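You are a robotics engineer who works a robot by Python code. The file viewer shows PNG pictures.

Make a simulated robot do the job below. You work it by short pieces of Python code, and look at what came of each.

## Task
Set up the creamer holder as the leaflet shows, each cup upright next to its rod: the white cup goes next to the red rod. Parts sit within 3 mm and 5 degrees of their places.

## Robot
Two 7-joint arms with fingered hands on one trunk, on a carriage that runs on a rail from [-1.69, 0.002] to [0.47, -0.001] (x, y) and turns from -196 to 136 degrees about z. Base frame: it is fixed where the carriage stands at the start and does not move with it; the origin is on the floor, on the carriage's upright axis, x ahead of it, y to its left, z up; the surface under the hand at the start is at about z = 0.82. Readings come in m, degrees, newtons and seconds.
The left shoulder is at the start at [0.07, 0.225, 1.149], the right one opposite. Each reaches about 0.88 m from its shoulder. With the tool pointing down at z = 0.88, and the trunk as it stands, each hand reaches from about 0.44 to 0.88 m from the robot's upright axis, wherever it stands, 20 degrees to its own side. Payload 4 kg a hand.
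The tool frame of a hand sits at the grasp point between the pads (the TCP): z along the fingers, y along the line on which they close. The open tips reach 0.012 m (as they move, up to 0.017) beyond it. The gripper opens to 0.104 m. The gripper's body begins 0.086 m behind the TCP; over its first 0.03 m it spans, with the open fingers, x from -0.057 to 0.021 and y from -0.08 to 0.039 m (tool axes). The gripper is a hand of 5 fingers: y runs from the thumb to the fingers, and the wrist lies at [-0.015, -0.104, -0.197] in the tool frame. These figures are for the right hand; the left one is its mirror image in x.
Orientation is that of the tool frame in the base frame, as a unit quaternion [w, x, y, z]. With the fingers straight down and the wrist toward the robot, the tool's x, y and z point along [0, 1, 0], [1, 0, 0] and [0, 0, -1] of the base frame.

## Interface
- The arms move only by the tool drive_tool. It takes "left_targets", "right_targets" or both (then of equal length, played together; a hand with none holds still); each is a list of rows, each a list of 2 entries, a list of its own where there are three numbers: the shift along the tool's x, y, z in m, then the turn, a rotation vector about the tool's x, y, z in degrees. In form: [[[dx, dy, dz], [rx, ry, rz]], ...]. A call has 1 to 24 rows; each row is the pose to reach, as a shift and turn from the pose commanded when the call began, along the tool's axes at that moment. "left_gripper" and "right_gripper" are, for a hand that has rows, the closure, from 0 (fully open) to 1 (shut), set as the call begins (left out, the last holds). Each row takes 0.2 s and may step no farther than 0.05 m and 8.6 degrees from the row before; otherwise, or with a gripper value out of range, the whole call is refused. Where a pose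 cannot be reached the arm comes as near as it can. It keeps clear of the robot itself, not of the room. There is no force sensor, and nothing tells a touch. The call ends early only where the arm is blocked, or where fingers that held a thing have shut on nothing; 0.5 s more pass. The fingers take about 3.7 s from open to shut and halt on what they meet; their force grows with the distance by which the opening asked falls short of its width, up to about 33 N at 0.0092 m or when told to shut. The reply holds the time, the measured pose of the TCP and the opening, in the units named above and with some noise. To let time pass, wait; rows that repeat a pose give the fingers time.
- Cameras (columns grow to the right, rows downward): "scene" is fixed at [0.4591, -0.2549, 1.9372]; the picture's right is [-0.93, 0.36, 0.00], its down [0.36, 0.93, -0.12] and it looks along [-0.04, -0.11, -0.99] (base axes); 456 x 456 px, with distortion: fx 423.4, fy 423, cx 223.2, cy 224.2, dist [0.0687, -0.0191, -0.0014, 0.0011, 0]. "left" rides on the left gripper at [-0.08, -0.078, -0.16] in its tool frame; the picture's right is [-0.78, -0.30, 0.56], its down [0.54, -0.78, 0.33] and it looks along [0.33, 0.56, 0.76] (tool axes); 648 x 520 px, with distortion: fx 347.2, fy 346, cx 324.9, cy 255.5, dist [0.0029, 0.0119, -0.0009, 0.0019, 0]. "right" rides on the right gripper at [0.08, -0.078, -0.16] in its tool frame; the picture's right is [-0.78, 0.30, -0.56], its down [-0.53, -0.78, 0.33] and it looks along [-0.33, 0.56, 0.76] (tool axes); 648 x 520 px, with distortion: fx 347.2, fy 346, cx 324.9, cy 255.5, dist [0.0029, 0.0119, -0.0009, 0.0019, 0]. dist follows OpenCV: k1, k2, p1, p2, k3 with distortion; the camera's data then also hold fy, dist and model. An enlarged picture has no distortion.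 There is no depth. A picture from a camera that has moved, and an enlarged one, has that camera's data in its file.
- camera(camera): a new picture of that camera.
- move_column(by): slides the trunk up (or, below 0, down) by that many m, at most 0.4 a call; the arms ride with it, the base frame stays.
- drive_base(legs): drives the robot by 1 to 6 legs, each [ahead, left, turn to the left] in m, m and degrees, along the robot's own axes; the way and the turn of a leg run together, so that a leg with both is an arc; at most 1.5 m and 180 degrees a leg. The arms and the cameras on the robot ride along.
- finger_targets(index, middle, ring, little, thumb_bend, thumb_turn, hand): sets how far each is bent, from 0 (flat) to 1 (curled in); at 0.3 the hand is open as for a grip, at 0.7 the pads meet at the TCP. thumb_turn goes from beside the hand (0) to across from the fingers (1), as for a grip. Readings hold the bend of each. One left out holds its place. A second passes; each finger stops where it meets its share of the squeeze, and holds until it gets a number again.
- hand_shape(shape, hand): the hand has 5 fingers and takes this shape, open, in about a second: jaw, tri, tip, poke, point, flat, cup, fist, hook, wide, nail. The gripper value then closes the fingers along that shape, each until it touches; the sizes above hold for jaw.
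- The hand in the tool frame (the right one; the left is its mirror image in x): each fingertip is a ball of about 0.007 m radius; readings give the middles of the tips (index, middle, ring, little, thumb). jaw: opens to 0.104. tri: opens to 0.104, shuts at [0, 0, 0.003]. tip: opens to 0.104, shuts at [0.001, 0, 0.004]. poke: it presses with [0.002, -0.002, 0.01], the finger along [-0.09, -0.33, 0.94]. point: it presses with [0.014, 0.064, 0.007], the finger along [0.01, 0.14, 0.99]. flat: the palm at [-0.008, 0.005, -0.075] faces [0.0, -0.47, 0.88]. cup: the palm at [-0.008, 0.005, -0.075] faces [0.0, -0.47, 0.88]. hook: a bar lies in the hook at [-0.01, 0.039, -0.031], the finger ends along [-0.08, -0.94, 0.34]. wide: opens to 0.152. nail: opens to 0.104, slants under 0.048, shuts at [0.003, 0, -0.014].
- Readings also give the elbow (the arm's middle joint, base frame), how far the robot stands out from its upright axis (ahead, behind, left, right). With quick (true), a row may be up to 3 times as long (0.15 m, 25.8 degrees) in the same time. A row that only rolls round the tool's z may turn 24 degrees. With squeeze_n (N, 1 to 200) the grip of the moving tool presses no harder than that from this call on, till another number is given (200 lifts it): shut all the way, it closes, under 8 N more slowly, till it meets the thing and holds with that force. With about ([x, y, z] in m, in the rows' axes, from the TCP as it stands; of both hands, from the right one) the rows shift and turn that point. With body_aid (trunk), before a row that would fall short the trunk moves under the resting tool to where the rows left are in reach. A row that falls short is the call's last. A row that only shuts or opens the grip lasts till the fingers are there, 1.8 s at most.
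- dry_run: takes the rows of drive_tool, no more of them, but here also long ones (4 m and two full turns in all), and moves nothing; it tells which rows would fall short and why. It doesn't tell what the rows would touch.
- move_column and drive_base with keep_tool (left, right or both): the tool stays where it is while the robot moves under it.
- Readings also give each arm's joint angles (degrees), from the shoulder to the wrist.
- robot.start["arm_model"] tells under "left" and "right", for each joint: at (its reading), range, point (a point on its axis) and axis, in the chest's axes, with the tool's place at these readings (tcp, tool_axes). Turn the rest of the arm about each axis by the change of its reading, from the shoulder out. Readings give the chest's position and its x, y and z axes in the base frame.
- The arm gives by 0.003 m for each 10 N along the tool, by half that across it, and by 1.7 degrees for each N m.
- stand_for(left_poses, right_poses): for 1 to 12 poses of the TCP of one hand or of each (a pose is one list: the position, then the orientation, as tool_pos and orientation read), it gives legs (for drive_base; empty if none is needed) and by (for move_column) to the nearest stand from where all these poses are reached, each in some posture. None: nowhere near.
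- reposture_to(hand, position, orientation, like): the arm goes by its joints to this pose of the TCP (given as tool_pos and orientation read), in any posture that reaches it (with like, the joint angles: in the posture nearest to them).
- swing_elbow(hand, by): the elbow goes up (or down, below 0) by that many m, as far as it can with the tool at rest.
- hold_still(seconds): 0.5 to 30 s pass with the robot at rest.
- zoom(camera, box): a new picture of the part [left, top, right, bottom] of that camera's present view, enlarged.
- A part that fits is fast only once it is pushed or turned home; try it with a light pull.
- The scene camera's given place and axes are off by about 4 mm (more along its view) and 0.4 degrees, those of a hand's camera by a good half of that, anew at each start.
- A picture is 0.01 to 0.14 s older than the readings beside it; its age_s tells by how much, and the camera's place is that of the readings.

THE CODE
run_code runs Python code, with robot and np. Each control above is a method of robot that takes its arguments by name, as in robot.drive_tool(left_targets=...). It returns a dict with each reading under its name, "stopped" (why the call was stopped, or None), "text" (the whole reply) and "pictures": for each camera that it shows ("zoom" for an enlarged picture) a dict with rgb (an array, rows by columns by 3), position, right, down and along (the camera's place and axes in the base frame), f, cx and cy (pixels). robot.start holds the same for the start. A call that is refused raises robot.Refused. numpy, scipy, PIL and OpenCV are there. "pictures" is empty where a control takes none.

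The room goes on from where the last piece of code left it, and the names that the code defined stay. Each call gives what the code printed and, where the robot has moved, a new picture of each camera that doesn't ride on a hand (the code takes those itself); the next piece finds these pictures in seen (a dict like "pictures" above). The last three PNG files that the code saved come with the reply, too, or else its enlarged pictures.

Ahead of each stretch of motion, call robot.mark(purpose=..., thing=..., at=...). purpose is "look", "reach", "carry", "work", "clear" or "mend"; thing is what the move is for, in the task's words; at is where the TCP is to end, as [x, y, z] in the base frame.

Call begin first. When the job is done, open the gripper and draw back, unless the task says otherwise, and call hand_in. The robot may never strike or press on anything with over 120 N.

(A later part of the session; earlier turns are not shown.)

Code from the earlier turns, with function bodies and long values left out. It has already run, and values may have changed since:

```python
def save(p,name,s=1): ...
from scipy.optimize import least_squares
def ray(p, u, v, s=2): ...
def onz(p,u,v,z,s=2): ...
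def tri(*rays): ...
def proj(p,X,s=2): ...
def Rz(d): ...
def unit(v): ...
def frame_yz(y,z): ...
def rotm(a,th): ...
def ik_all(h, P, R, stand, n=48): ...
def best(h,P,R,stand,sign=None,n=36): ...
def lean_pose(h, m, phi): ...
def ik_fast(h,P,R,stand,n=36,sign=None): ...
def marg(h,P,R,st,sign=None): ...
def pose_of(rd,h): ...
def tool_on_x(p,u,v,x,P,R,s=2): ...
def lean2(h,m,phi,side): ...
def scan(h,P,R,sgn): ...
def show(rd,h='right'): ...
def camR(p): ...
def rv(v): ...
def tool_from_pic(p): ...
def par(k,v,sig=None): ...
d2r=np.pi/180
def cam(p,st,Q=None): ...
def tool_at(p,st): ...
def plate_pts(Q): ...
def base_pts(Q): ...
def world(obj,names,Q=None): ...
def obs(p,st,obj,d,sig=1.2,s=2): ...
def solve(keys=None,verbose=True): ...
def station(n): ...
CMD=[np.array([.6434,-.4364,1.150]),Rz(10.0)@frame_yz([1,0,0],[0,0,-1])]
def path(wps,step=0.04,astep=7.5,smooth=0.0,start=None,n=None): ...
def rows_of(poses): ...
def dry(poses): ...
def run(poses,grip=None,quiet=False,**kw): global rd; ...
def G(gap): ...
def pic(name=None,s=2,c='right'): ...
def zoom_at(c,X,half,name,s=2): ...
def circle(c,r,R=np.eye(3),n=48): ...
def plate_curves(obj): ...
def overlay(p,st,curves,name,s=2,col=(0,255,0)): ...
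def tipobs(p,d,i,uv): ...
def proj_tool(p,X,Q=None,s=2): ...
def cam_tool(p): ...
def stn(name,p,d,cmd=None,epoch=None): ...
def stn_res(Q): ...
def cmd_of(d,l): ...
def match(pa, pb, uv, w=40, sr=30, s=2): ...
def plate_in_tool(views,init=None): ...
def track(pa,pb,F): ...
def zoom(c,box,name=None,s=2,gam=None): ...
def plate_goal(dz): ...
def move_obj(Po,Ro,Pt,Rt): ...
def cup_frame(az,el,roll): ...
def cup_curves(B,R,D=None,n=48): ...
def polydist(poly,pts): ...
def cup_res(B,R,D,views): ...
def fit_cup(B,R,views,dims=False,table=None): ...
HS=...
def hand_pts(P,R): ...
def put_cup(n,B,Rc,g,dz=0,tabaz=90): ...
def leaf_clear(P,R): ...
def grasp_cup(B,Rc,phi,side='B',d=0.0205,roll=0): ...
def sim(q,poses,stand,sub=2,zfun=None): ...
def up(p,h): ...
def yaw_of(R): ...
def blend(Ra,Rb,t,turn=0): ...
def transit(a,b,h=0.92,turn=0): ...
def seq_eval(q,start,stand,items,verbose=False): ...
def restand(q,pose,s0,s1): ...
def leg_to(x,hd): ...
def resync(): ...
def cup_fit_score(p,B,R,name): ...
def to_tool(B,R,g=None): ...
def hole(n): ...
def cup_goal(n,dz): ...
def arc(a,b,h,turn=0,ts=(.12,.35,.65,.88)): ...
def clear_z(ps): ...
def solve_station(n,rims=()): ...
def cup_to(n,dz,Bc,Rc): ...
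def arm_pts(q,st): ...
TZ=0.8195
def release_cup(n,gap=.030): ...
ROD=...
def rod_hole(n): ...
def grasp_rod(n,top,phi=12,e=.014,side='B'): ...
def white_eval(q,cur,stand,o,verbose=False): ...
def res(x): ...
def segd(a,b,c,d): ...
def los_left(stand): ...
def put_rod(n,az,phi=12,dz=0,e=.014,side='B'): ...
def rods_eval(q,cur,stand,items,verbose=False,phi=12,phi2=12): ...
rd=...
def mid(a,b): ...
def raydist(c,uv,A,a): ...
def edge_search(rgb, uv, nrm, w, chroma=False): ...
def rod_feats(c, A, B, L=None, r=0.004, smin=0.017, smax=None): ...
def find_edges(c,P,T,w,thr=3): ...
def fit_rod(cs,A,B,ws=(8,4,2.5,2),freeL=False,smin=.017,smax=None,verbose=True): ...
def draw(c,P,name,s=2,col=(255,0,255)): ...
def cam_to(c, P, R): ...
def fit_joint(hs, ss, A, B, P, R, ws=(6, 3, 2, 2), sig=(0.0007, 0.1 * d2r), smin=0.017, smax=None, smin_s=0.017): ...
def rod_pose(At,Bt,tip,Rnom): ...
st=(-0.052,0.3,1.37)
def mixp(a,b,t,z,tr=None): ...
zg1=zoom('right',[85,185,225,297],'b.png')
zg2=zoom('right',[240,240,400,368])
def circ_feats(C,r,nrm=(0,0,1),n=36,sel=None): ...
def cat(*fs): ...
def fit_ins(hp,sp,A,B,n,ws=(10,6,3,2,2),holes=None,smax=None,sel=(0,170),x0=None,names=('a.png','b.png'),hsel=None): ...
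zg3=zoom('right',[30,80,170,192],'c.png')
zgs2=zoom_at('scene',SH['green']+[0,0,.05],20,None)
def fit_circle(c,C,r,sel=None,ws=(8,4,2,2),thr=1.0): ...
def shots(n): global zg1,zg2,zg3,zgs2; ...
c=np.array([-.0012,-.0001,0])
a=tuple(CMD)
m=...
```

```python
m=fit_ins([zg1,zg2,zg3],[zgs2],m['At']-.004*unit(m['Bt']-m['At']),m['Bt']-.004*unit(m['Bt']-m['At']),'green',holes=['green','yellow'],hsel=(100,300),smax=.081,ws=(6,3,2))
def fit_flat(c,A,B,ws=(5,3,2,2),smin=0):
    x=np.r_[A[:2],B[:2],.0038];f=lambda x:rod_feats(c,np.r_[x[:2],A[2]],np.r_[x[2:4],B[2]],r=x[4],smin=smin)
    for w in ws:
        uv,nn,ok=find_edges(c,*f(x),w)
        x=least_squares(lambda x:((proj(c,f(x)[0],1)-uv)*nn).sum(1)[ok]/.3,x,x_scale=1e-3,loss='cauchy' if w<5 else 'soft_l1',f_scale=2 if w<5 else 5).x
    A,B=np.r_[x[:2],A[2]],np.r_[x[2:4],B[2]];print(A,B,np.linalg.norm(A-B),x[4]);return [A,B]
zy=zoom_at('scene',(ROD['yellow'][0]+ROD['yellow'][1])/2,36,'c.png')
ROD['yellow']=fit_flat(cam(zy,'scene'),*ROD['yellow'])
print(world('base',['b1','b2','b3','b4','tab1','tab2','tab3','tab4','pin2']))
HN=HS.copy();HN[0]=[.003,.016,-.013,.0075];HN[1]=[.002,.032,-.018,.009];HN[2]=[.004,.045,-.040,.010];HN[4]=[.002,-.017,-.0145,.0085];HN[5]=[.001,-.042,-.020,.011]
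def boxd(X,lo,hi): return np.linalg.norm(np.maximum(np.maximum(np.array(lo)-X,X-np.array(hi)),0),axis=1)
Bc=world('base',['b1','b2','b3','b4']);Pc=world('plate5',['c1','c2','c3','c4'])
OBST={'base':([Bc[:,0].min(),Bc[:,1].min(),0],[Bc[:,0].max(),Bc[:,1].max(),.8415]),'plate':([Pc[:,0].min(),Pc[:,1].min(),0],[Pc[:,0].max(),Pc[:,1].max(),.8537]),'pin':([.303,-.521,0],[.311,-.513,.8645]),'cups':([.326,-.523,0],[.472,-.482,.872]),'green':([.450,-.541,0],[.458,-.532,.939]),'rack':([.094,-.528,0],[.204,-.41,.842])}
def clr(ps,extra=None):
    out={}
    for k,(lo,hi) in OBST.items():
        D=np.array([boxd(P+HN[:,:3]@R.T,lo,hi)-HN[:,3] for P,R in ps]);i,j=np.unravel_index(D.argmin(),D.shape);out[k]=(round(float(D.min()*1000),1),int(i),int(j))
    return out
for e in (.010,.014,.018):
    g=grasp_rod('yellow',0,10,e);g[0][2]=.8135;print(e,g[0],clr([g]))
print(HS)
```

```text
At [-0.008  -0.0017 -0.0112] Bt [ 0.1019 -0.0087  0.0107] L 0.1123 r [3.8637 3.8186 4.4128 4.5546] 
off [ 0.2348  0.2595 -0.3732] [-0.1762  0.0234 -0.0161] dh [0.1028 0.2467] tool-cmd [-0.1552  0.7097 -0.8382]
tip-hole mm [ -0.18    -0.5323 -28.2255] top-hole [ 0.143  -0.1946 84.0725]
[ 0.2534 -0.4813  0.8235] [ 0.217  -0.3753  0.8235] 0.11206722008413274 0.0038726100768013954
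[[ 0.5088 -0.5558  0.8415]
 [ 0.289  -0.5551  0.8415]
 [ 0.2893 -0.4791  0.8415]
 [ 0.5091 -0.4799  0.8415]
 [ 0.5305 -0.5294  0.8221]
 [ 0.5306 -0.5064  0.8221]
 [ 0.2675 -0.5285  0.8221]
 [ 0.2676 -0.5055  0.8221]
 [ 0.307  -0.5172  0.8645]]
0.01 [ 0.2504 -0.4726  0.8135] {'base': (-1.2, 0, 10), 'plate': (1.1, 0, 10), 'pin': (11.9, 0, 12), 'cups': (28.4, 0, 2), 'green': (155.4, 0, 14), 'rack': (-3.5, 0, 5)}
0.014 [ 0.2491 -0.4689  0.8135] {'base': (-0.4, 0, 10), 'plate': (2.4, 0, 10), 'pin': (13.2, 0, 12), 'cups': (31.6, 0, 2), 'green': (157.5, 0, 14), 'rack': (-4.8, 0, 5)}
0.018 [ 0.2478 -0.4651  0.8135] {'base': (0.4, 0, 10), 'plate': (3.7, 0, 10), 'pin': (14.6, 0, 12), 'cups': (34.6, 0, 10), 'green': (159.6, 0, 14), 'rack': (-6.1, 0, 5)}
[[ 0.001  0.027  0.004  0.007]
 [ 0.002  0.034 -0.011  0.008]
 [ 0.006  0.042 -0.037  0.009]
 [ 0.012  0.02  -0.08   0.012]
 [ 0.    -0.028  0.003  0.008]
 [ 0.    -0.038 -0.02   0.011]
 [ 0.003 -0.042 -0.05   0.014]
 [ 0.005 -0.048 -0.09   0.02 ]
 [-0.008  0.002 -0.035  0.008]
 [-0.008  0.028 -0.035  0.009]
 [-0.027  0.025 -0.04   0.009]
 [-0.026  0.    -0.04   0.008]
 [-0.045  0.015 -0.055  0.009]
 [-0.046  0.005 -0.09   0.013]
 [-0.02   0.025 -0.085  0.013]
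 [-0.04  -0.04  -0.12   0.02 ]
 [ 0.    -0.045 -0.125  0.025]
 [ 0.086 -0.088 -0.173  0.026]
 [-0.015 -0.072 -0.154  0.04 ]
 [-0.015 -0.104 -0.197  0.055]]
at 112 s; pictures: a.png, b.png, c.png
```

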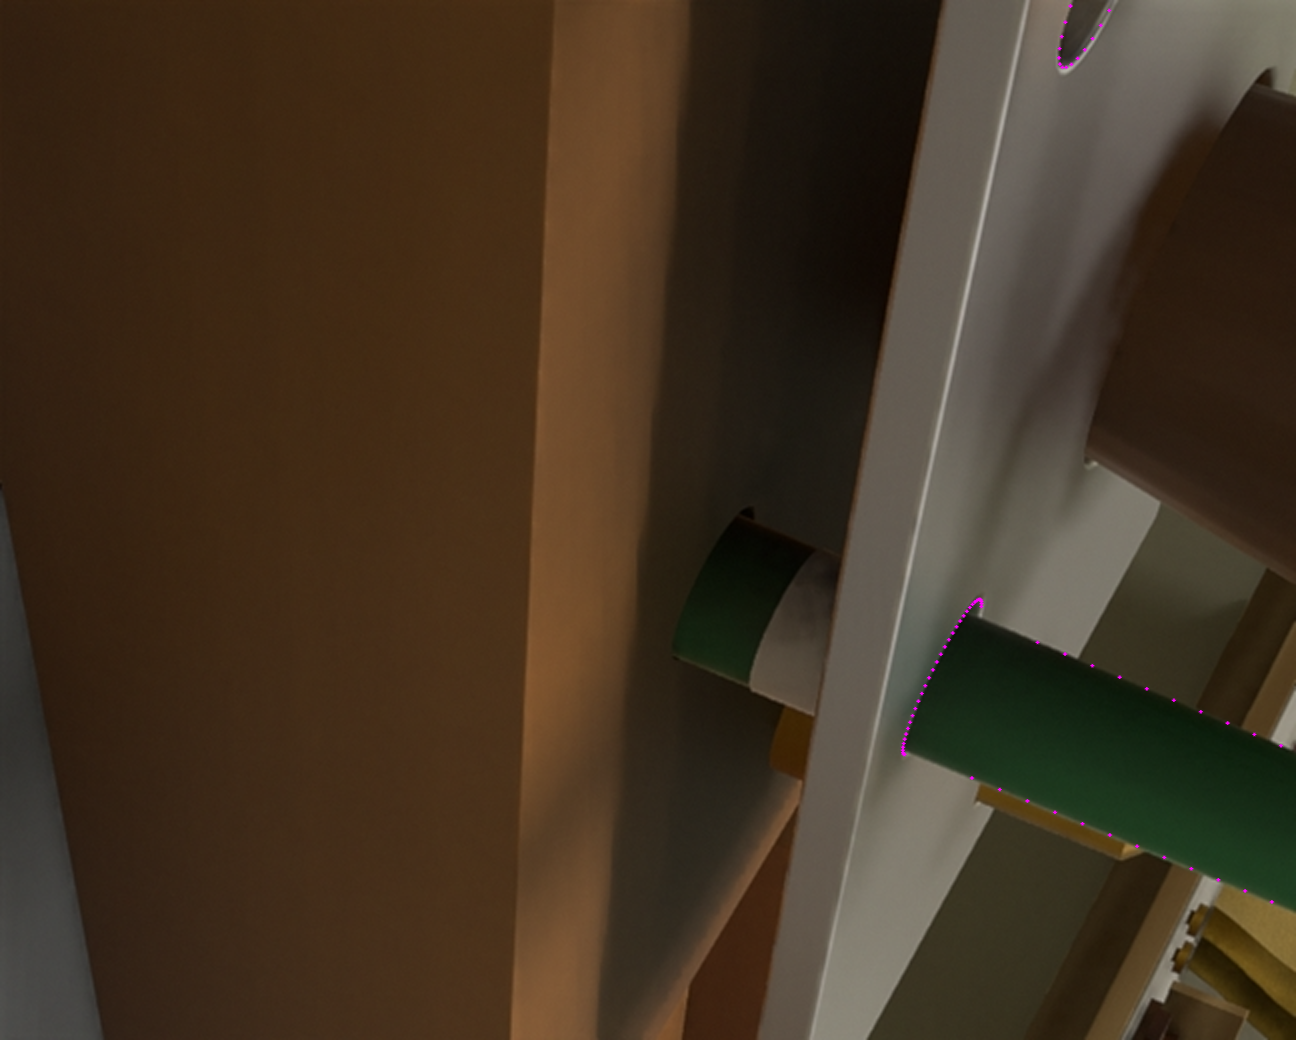

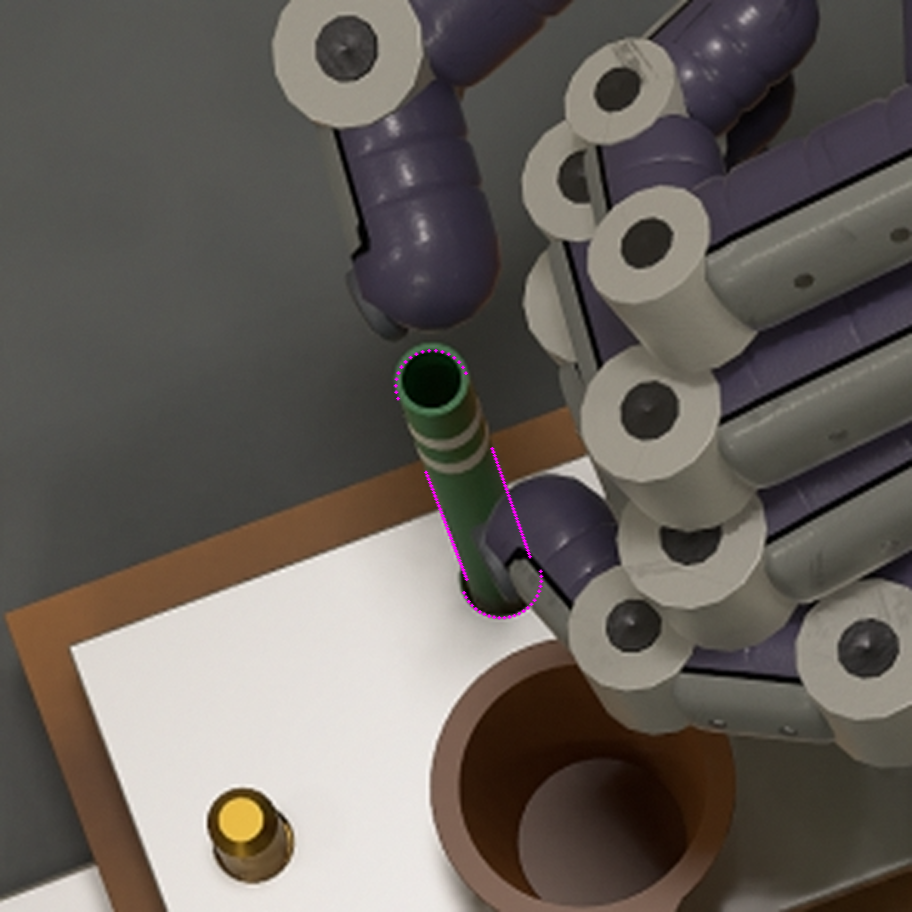

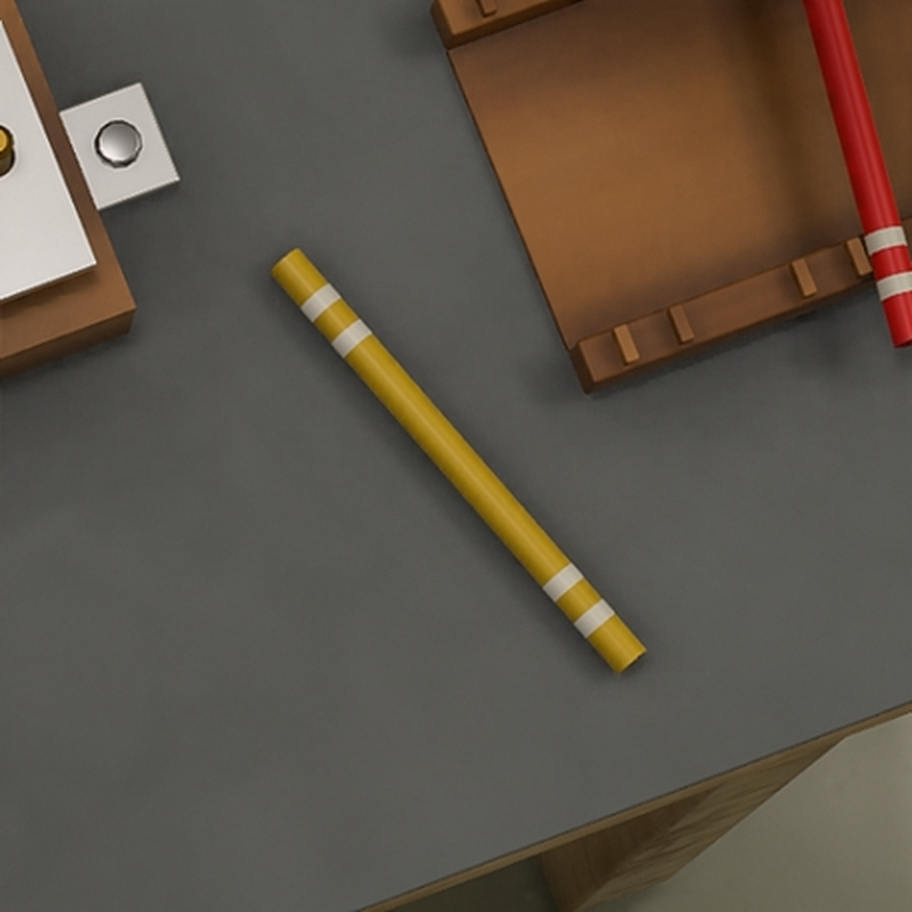

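```python
zh=zoom_at('scene',m['P']+m['R']@[0,0,-.04],30,'a.png');p=pic('b.png')
cS=cam(zh,'scene');X=m['P']+HN[:,:3]@m['R'].T
draw(cS,np.vstack([circle(x,r,n=60) for x,r in zip(X[:15],HN[:15,3])]),'c.png')
```

```text
at 112 s; pictures: a.png, b.png, c.png
```

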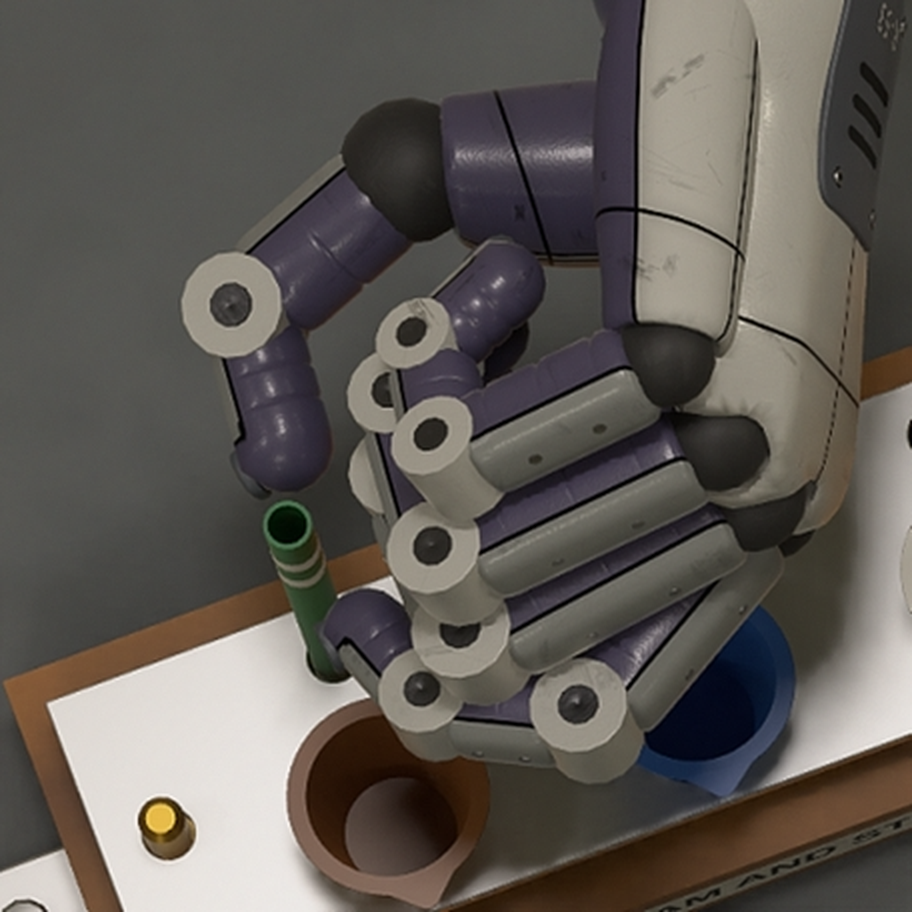

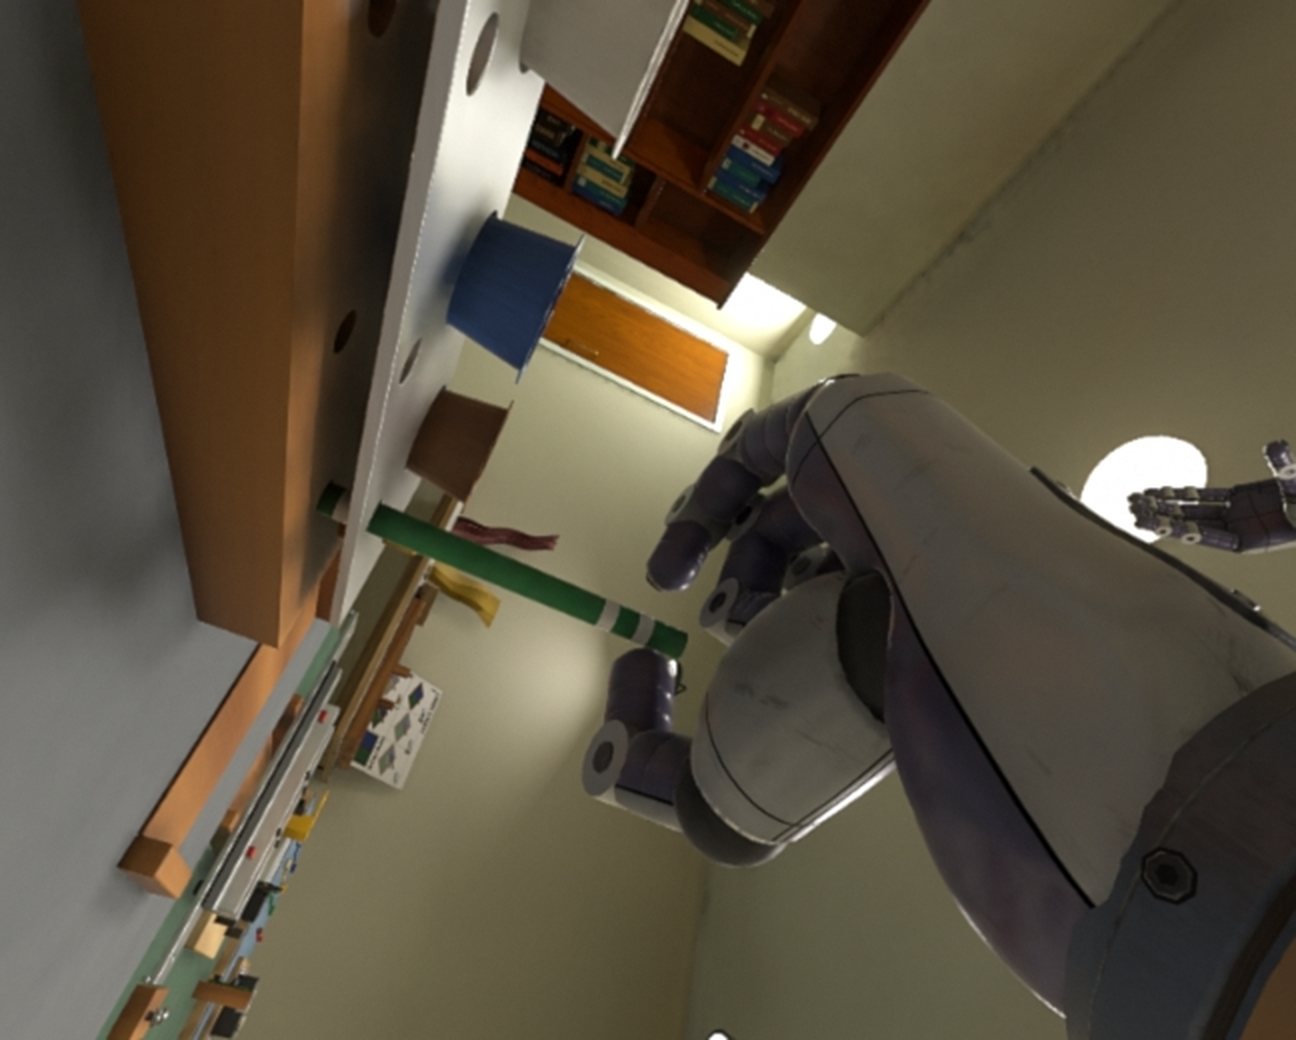

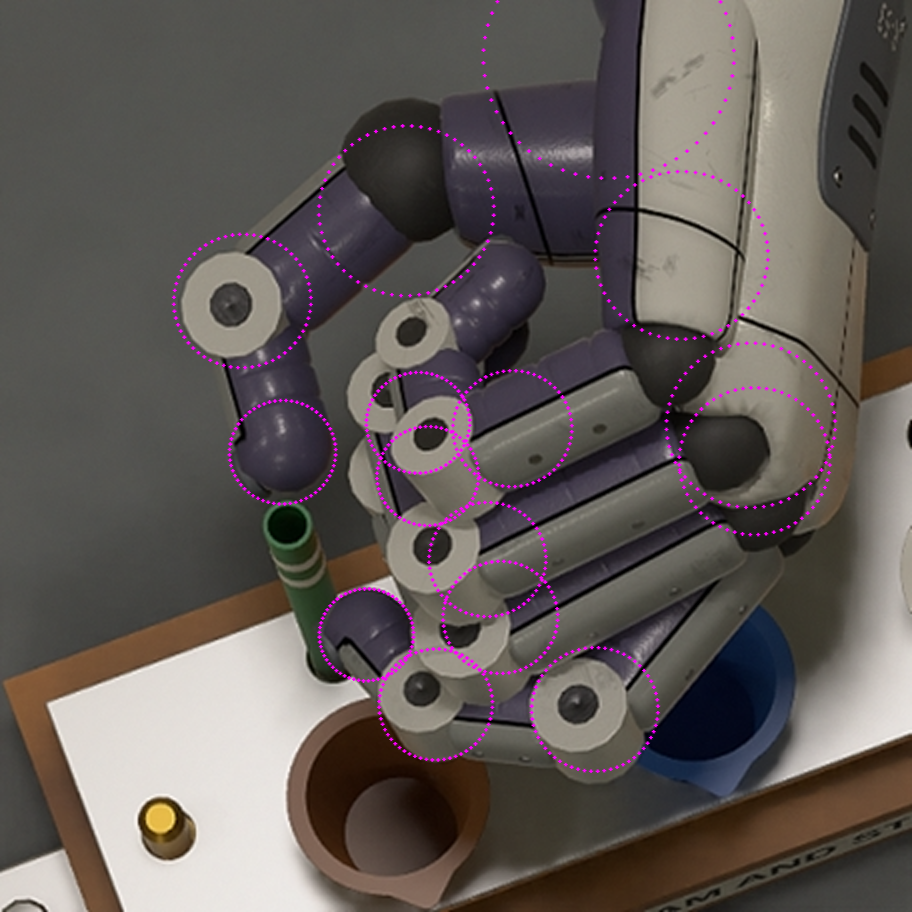

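```python
def on_toolx(c,uv,x,P,R):
    o,d=ray(c,*uv);o=R.T@(o-P);d=R.T@d;return o+d*(x-o[0])/d[0]
K={'lPIP':((432,433),-.049,.0062),'rPIP':((432,546),-.033,.0072),'mPIP':((461,632),-.016,.0076),'iPIP':((579,704),0,.0076),'iDIP':((421,689),-.002,.0066),'lDIP':((412,332),-.044,.0056),'rDIP':((385,391),-.031,.0062),'mDIP':((390,478),-.015,.0064),'tIP':((231,304),-.007,.0082)}
L_=[]
for k,(uv,x,r) in K.items():
    X=on_toolx(cS,uv,x,m['P'],m['R']);print(k,X)
    for dx in (.002,.0065,.011): L_.append(np.r_[X+[dx,0,0],r])
HN=np.vstack([HS[[3,6,7,13,14,15,16,17,18,19]],[[.003,.016,-.013,.007],[.002,-.0165,-.0145,.008]],L_]);HNn=['h']*7+['cam','h','h','itip','ttip']+[k for k in K for _ in range(3)]
cy_=cam(zy,'scene');print('front ridge',onz(cy_,580,338,.835),onz(cy_,597,384,.835),onz(cy_,586,392,TZ),'floor',onz(cy_,448,52,.822),onz(cy_,568,348,.822))
del OBST['rack'];OBST.update(rfloor=([.094,-.522,0],[.204,-.425,.823]),rfront=([.094,-.440,0],[.206,-.425,.840]),rrear=([.094,-.524,0],[.205,-.509,.836]))
def clr(ps,keys=None):
    out={}
    for k,(lo,hi) in OBST.items():
        D=np.array([boxd(P+HN[:,:3]@R.T,lo,hi)-HN[:,3] for P,R in ps]);i,j=np.unravel_index(D.argmin(),D.shape)
        if D.min()<.03: out[k]=(round(float(D.min()*1000),1),int(i),HNn[j])
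    Z=np.array([(P+HN[:,:3]@R.T)[:,2]-HN[:,3]-TZ for P,R in ps]);Z[:,10:12]=1;i,j=np.unravel_index(Z.argmin(),Z.shape);out['table']=(round(float(Z.min()*1000),1),int(i),HNn[j])
    return out
def gr(n,phi,e,yaw,z):
    T,Bm=ROD[n];a=unit(T-Bm);R=Rz(yaw)@lean2('right',a[:2],phi,'B');P=T-a*e-R@np.array([.003,-.001,-.012]);P[2]=z;return P,R
for phi in (10,5):
  for e in (.010,.016,.022):
    for yaw in (-10,0,10):
        g=gr('yellow',phi,e,yaw,.8135);print(phi,e,yaw,clr([g]))
```

```text
lPIP [-0.049   0.0108 -0.0444]
rPIP [-0.033   0.0208 -0.0342]
mPIP [-0.016   0.0296 -0.0296]
iPIP [ 0.      0.0443 -0.0387]
iDIP [-0.002   0.03   -0.0177]
lDIP [-0.044  -0.0065 -0.0481]
rDIP [-0.031  -0.0052 -0.0384]
mDIP [-0.015   0.0017 -0.0306]
tIP [-0.007  -0.0393 -0.0194]
front ridge [ 0.2039 -0.4414  0.835 ] [ 0.2043 -0.431   0.835 ] [ 0.2035 -0.4328  0.8195] floor [ 0.2039 -0.5112  0.822 ] [ 0.2041 -0.4425  0.822 ]
10 0.01 -10 {'base': (-2.0, 0, 'mPIP'), 'plate': (4.2, 0, 'mPIP'), 'pin': (19.4, 0, 'rPIP'), 'cups': (24.8, 0, 'iPIP'), 'rfloor': (4.9, 0, 'tIP'), 'rrear': (15.6, 0, 'tIP'), 'table': (4.1, 0, 'tIP')}
10 0.01 0 {'base': (-4.1, 0, 'mPIP'), 'plate': (4.6, 0, 'mPIP'), 'pin': (16.7, 0, 'rPIP'), 'cups': (29.2, 0, 'iPIP'), 'rfloor': (6.2, 0, 'tIP'), 'rrear': (11.8, 0, 'tIP'), 'table': (4.1, 0, 'tIP')}
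10 0.01 10 {'base': (-5.5, 0, 'rPIP'), 'plate': (0.6, 0, 'rPIP'), 'pin': (9.8, 0, 'lPIP'), 'cups': (29.1, 0, 'h'), 'rfloor': (8.2, 0, 'tIP'), 'rrear': (11.1, 0, 'tIP'), 'table': (4.1, 0, 'tIP')}
10 0.016 -10 {'base': (-0.1, 0, 'mPIP'), 'plate': (7.8, 0, 'mPIP'), 'pin': (23.3, 0, 'rPIP'), 'cups': (29.0, 0, 'iPIP'), 'rfloor': (3.5, 0, 'tIP'), 'rfront': (24.5, 0, 'tIP'), 'rrear': (20.5, 0, 'tIP'), 'table': (4.1, 0, 'tIP')}
10 0.016 0 {'base': (-0.7, 0, 'mPIP'), 'plate': (6.9, 0, 'rPIP'), 'pin': (19.6, 0, 'lPIP'), 'rfloor': (4.9, 0, 'tIP'), 'rrear': (15.7, 0, 'tIP'), 'table': (4.1, 0, 'tIP')}
10 0.016 10 {'base': (-3.5, 0, 'rPIP'), 'plate': (2.5, 0, 'rPIP'), 'pin': (12.3, 0, 'lPIP'), 'rfloor': (6.8, 0, 'tIP'), 'rrear': (13.4, 0, 'tIP'), 'table': (4.1, 0, 'tIP')}
10 0.022 -10 {'base': (2.6, 0, 'mPIP'), 'plate': (12.6, 0, 'mPIP'), 'pin': (27.8, 0, 'rPIP'), 'rfloor': (2.3, 0, 'tIP'), 'rfront': (18.6, 0, 'tIP'), 'rrear': (25.7, 0, 'tIP'), 'table': (4.1, 0, 'tIP')}
10 0.022 0 {'base': (2.8, 0, 'rPIP'), 'plate': (8.9, 0, 'rPIP'), 'pin': (22.0, 0, 'lPIP'), 'rfloor': (3.8, 0, 'tIP'), 'rfront': (25.2, 0, 'tIP'), 'rrear': (20.4, 0, 'tIP'), 'table': (4.1, 0, 'tIP')}
10 0.022 10 {'base': (-1.6, 0, 'rPIP'), 'plate': (5.8, 0, 'rPIP'), 'pin': (16.2, 0, 'lPIP'), 'rfloor': (5.4, 0, 'tIP'), 'rrear': (16.9, 0, 'tIP'), 'table': (4.1, 0, 'tIP')}
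5 0.01 -10 {'base': (-1.8, 0, 'mPIP'), 'plate': (4.6, 0, 'mPIP'), 'pin': (20.1, 0, 'rPIP'), 'cups': (26.0, 0, 'iPIP'), 'rfloor': (4.9, 0, 'tIP'), 'rfront': (29.7, 0, 'tIP'), 'rrear': (16.1, 0, 'tIP'), 'table': (4.7, 0, 'tIP')}
5 0.01 0 {'base': (-3.6, 0, 'mPIP'), 'plate': (5.5, 0, 'rPIP'), 'pin': (17.9, 0, 'rPIP'), 'rfloor': (5.9, 0, 'tIP'), 'rrear': (12.1, 0, 'tIP'), 'table': (4.7, 0, 'tIP')}
5 0.01 10 {'base': (-3.1, 0, 'rPIP'), 'plate': (1.3, 0, 'rPIP'), 'pin': (10.9, 0, 'lPIP'), 'rfloor': (7.9, 0, 'tIP'), 'rrear': (11.1, 0, 'tIP'), 'table': (4.7, 0, 'tIP')}
5 0.016 -10 {'base': (0.1, 0, 'mPIP'), 'plate': (8.7, 0, 'mPIP'), 'pin': (24.2, 0, 'rPIP'), 'rfloor': (3.8, 0, 'tIP'), 'rfront': (23.8, 0, 'tIP'), 'rrear': (21.0, 0, 'tIP'), 'table': (4.7, 0, 'tIP')}
5 0.016 0 {'base': (0.4, 0, 'mPIP'), 'plate': (7.4, 0, 'rPIP'), 'pin': (20.4, 0, 'lPIP'), 'rfloor': (4.7, 0, 'tIP'), 'rrear': (16.1, 0, 'tIP'), 'table': (4.7, 0, 'tIP')}
5 0.016 10 {'base': (-1.7, 0, 'rPIP'), 'plate': (3.4, 0, 'rPIP'), 'pin': (13.9, 0, 'lPIP'), 'rfloor': (6.4, 0, 'tIP'), 'rrear': (13.6, 0, 'tIP'), 'table': (4.7, 0, 'tIP')}
5 0.022 -10 {'base': (3.4, 0, 'mPIP'), 'plate': (13.7, 0, 'mPIP'), 'pin': (28.9, 0, 'rPIP'), 'rfloor': (2.8, 0, 'tIP'), 'rfront': (18.0, 0, 'tIP'), 'rrear': (26.2, 0, 'tIP'), 'table': (4.7, 0, 'tIP')}
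5 0.022 0 {'base': (3.8, 0, 'rPIP'), 'plate': (9.4, 0, 'rPIP'), 'pin': (23.1, 0, 'lPIP'), 'rfloor': (3.6, 0, 'tIP'), 'rfront': (24.6, 0, 'tIP'), 'rrear': (20.8, 0, 'tIP'), 'table': (4.7, 0, 'tIP')}
5 0.022 10 {'base': (-0.0, 0, 'rPIP'), 'plate': (6.9, 0, 'lPIP'), 'pin': (18.1, 0, 'lPIP'), 'rfloor': (5.1, 0, 'tIP'), 'rrear': (17.2, 0, 'tIP'), 'table': (4.7, 0, 'tIP')}
at 112 s; pictures: none, as the robot has not moved
```

```python
for phi,e,yaw in ((12,.028,0),(12,.030,0),(12,.028,-3),(10,.028,0)):
    g=gr('yellow',phi,e,yaw,.8138);print(phi,e,yaw,clr([g]))
g=gr('yellow',12,.029,-1,.8133)
a=tuple(CMD);hv=up(g,.03)
w1=(a[0]+[-.022,-.003,.012],a[1])
ps=path([w1,mixp(a,hv,.3,.96,.25),mixp(a,hv,.75,.935,.8),mixp(a,hv,.98,.885,1),hv],step=.035,astep=7.5,smooth=.6)
print(len(ps),clr(ps));w,q,Qs=sim(rd['right_joint angles'],ps+[g],st);print(w,q)
for P,R in ps[:4]: print(P,clr([(P,R)]))
d=dry(ps+[g])
```

```text
12 0.028 0 {'base': (4.6, 0, 'rPIP'), 'plate': (11.3, 0, 'rPIP'), 'pin': (24.8, 0, 'lPIP'), 'rfloor': (3.0, 0, 'tIP'), 'rfront': (19.6, 0, 'tIP'), 'rrear': (25.3, 0, 'tIP'), 'table': (4.1, 0, 'tIP')}
12 0.03 0 {'base': (5.2, 0, 'rPIP'), 'plate': (12.4, 0, 'rPIP'), 'pin': (26.0, 0, 'lPIP'), 'rfloor': (2.7, 0, 'tIP'), 'rfront': (17.7, 0, 'tIP'), 'rrear': (27.0, 0, 'tIP'), 'table': (4.1, 0, 'tIP')}
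12 0.028 -3 {'base': (6.1, 0, 'rPIP'), 'plate': (12.4, 0, 'rPIP'), 'pin': (26.9, 0, 'lPIP'), 'rfloor': (2.4, 0, 'tIP'), 'rfront': (17.7, 0, 'tIP'), 'rrear': (26.9, 0, 'tIP'), 'table': (4.1, 0, 'tIP')}
10 0.028 0 {'base': (4.8, 0, 'rPIP'), 'plate': (11.6, 0, 'rPIP'), 'pin': (25.2, 0, 'lPIP'), 'rfloor': (3.1, 0, 'tIP'), 'rfront': (19.4, 0, 'tIP'), 'rrear': (25.5, 0, 'tIP'), 'table': (4.4, 0, 'tIP')}
18 {'base': (24.2, 17, 'rPIP'), 'plate': (18.3, 17, 'rPIP'), 'pin': (28.3, 17, 'lPIP'), 'green': (8.2, 0, 'ttip'), 'rfront': (26.8, 17, 'tIP'), 'table': (33.6, 17, 'tIP')}
21.77190442627331 [ -20.7414   17.2802   39.1554   87.6361 -115.3015   72.3521  119.2213]
[ 0.451  -0.5341  0.9352] {'green': (8.2, 0, 'ttip'), 'table': (36.4, 0, 'cam')}
[ 0.4331 -0.5307  0.9442] {'green': (23.9, 0, 'ttip'), 'table': (53.1, 0, 'cam')}
[ 0.421  -0.5239  0.9497] {'table': (71.4, 0, 'cam')}
[ 0.4094 -0.5168  0.9548] {'table': (91.3, 0, 'cam')}
every row is in reach
right fingertips at the last pose, as now bent (base frame): [[0.26, -0.449, 0.827], [0.247, -0.473, 0.858], [0.249, -0.49, 0.863], [0.254, -0.503, 0.867], [0.229, -0.46, 0.828]]
at 112 s; pictures: scene
```

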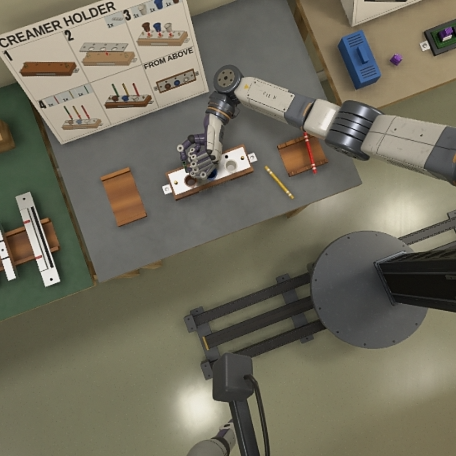

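```python
w1=(a[0]+[-.03,-.003,.022],a[1])
robot.mark(purpose='clear',thing='green rod',at=[float(v) for v in w1[0]])
ok=run([(a[0]+[-.010,-.0015,.006],a[1]),w1],quiet=True)
hv=up(g,.022)
ps=path([mixp(a,hv,.35,.96,.25),mixp(a,hv,.75,.935,.8),mixp(a,hv,.99,.88,1),hv],step=.035,astep=7.5,smooth=.6);print(clr(ps))
robot.mark(purpose='reach',thing='yellow rod',at=[float(v) for v in g[0]])
if ok: run(ps,grip=G(.015))
p=pic('a.png');zs=zoom('scene',[235,125,315,205],'b.png')
```

```text
t 113.4 rows 2 stopped None pos [ 0.4339 -0.5362  0.9485] err mm [ 0.5  0.4 -2. ] deg [ 0.18  0.1  -0.2 ] gap 0.0189
{'base': (17.1, 17, 'rPIP'), 'plate': (14.0, 17, 'rPIP'), 'pin': (26.3, 17, 'lPIP'), 'rfloor': (22.7, 17, 'tIP'), 'rfront': (22.1, 17, 'tIP'), 'table': (25.6, 17, 'tIP')}
t 117.3 rows 18 stopped None pos [ 0.2463 -0.4531  0.8343] err mm [ 1.2  0.9 -1. ] deg [ 0.13 -0.29 -0.22] gap 0.0148
  q [-20.1, 15.5, 42.5, 91.8, -117.4, 76.7, 121.1] elbow [-0.079, -0.3302, 1.0625] chest [-0.0532, 0.0005, 1.3697] 
  tips [[0.0032, 0.0147, -0.0145], [-0.009, -0.0041, -0.0481], [-0.0254, -0.0067, -0.056], [-0.0355, -0.0079, -0.0618], [0.0029, -0.0143, -0.0149]]
at 117 s; pictures: scene, a.png, b.png
```

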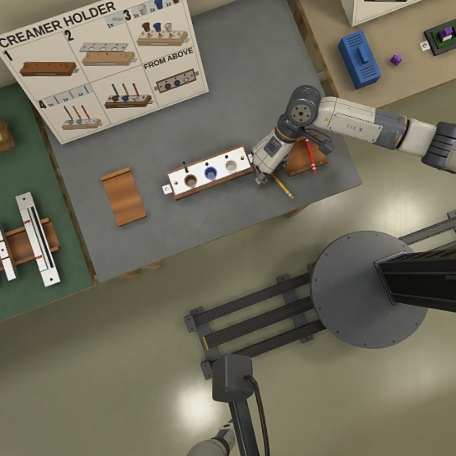

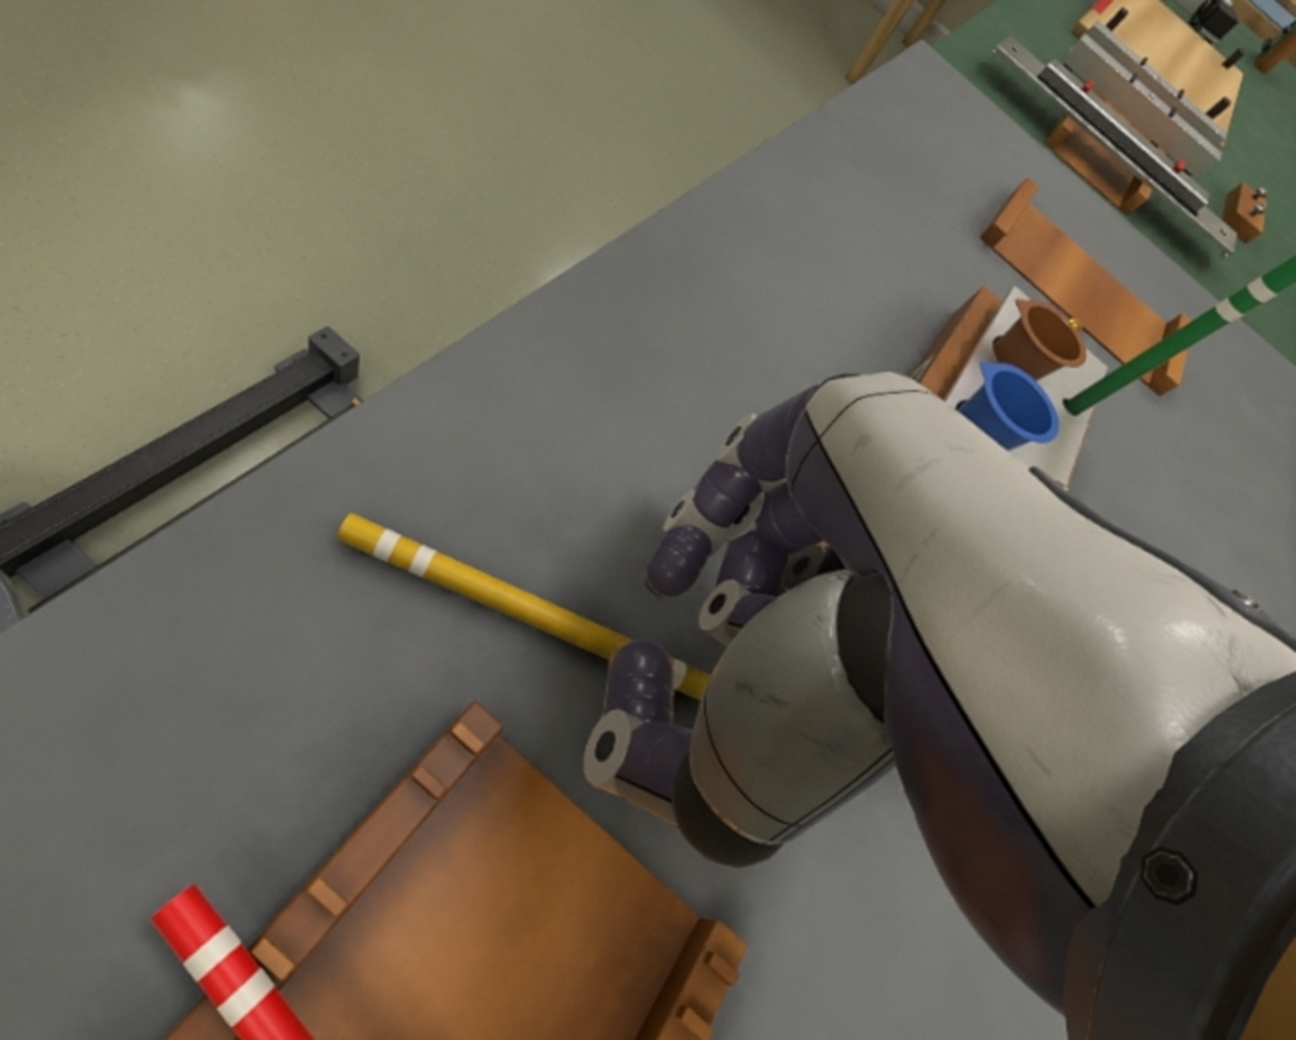

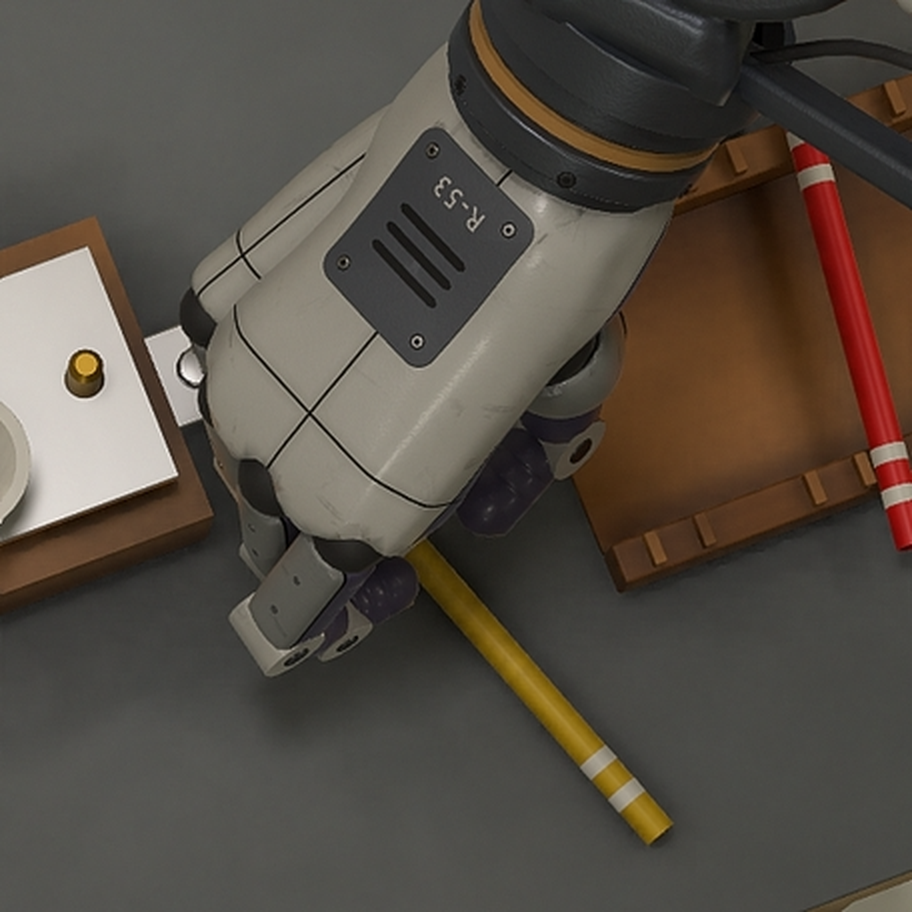

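```python
def fit_tool(hp,A,B,ws=(12,6,3,2),smin=.04):
    P,R=tool_from_pic(hp[0]);P=(P+pose_of(rd,'right')[0]+CMD[0])/3;hs=[cam_tool(p) for p in hp];x=np.zeros(6)
    def feats(x):
        F=[]
        for c in hs: c=cam_to(c,P+x[:3],rv(x[3:])@R);F.append((c,)+rod_feats(c,A,B,r=.00386,smin=smin))
        return F
    for w in ws:
        E=[find_edges(*f,w) for f in feats(x)]
        def res(x):
            r=np.concatenate([(((proj(f[0],f[1],1)-uv)*nn).sum(1))[ok] for f,(uv,nn,ok) in zip(feats(x),E)]);k=.6 if w<5 else 3;r=np.sign(r)*k*np.sqrt(np.log1p((r/k)**2))
            return np.r_[r,x[:3]/.0006,x[3:]/(.1*d2r)]
        x=least_squares(res,x,x_scale=1e-3).x
    print('off',x[:3]*1000,np.degrees(x[3:]),'tool-cmd',(P+x[:3]-CMD[0])*1000);F=feats(x);draw(F[0][0],F[0][1],'a.png');return P+x[:3],rv(x[3:])@R
z1=zoom('right',[160,210,370,378])
Pw,Rw=fit_tool([z1],*ROD['yellow'])
tips=np.array(rd['right_fingertips']);Mw=Pw+Rw@((tips[0]+tips[4])/2+[0,0,.003]);ay=unit(ROD['yellow'][1]-ROD['yellow'][0]);ny=np.cross(ay,[0,0,1]);print('along',(Mw-ROD['yellow'][0])@ay,'across',(Mw-ROD['yellow'][0])@ny,ny,Mw)
draw(cam(zs,'scene'),np.vstack([circle(x,r,n=40) for x,r in zip((Pw+HN[:,:3]@Rw.T)[10:],HN[10:,3])]),'b.png')
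```

```text
off [ 0.0381  0.8027 -0.4417] [ 0.002  -0.0013 -0.0035] tool-cmd [ 0.4216  1.2923 -1.3698]
along 0.03018583270462946 across 0.0019891098158070536 [ 0.9458  0.3247 -0.    ] [ 0.2455 -0.4521  0.846 ]
at 117 s; pictures: a.png, b.png
```

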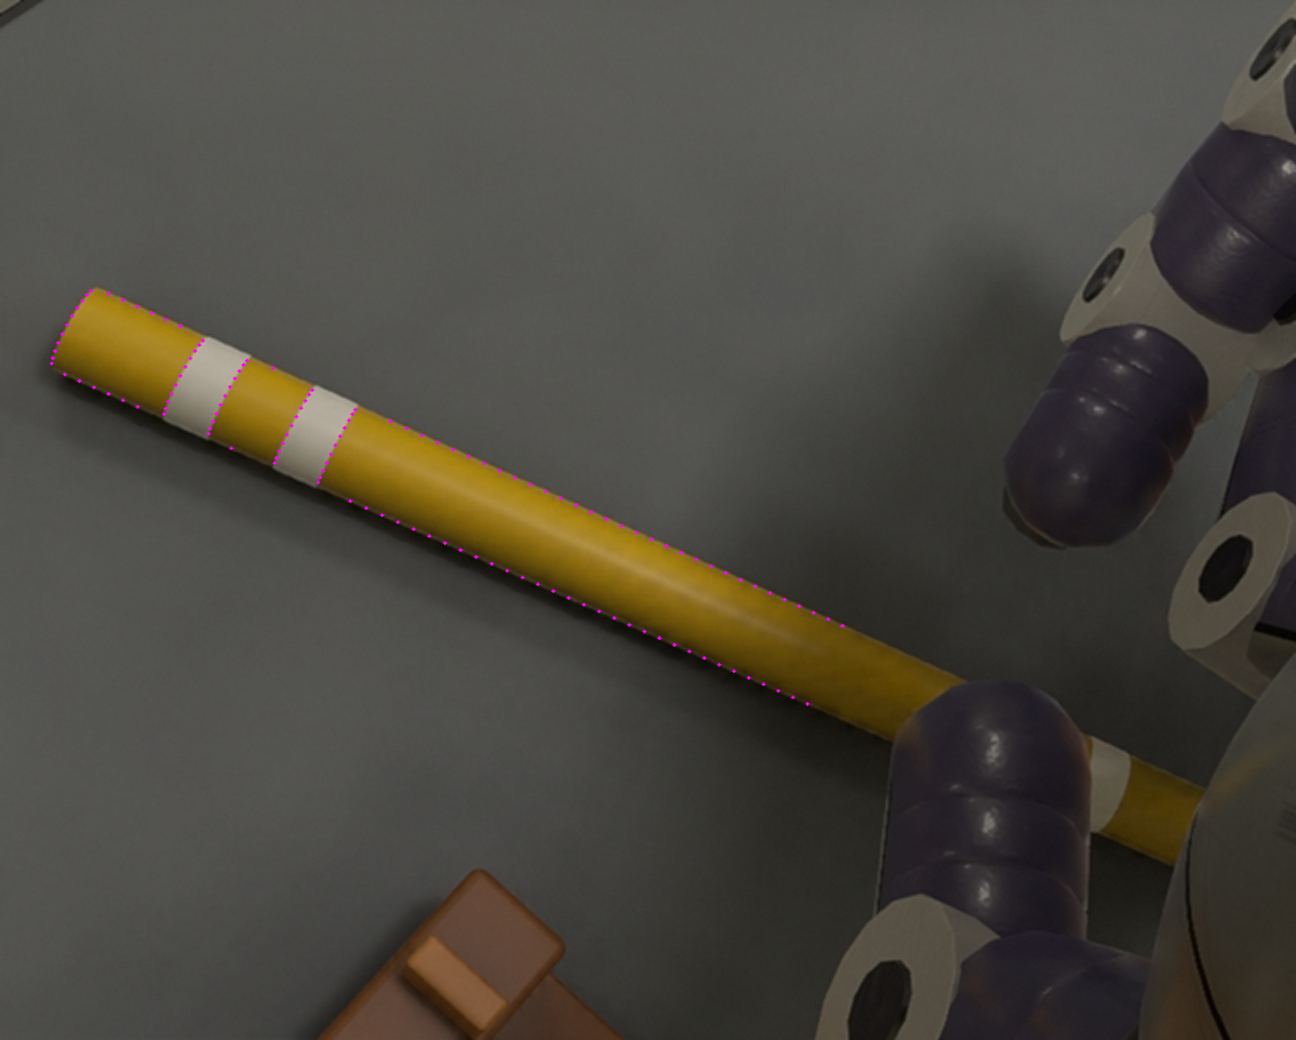

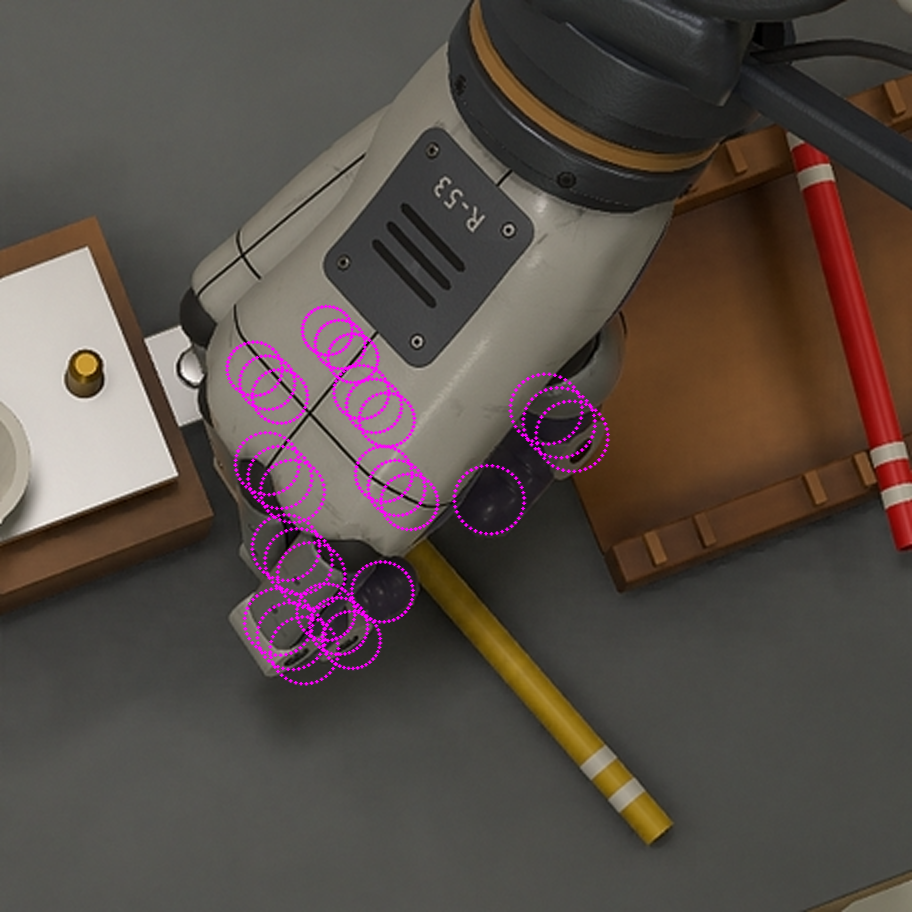

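```python
a=tuple(CMD);P=a[0]-ny*.0012-ay*.001;P[2]=.8141;g=(P,a[1])
run([up(g,.013),up(g,.005),up(g,.0015),g])
z1=zoom('right',[160,210,370,378]);Pw,Rw=fit_tool([z1],*ROD['yellow']);print(Pw,Rw.T@(ROD['yellow'][0]+ay*.029-Pw));zs=zoom('scene',[235,145,295,205],'b.png')
```

```text
t 118.4 rows 4 stopped None pos [ 0.2443 -0.454   0.8141] err mm [0.  1.3 0. ] deg [-0.03 -0.32 -0.22] gap 0.0148
  q [-19.3, 15.4, 41.8, 87.8, -117.3, 74.6, 118.0] elbow [-0.0727, -0.3257, 1.0586] chest [-0.0534, 0.0006, 1.3697] 
  tips [[0.0032, 0.0147, -0.0145], [-0.009, -0.0041, -0.0481], [-0.0254, -0.0067, -0.056], [-0.0355, -0.0079, -0.0618], [0.0029, -0.0143, -0.0149]]
off [ 0.5521  0.3131 -0.4308] [-0.0068  0.0007  0.0034] tool-cmd [ 0.2515  0.9857 -0.5174]
[ 0.2445 -0.4543  0.8136] [ 0.0026 -0.0003 -0.0096]
at 118 s; pictures: scene, a.png, b.png
```

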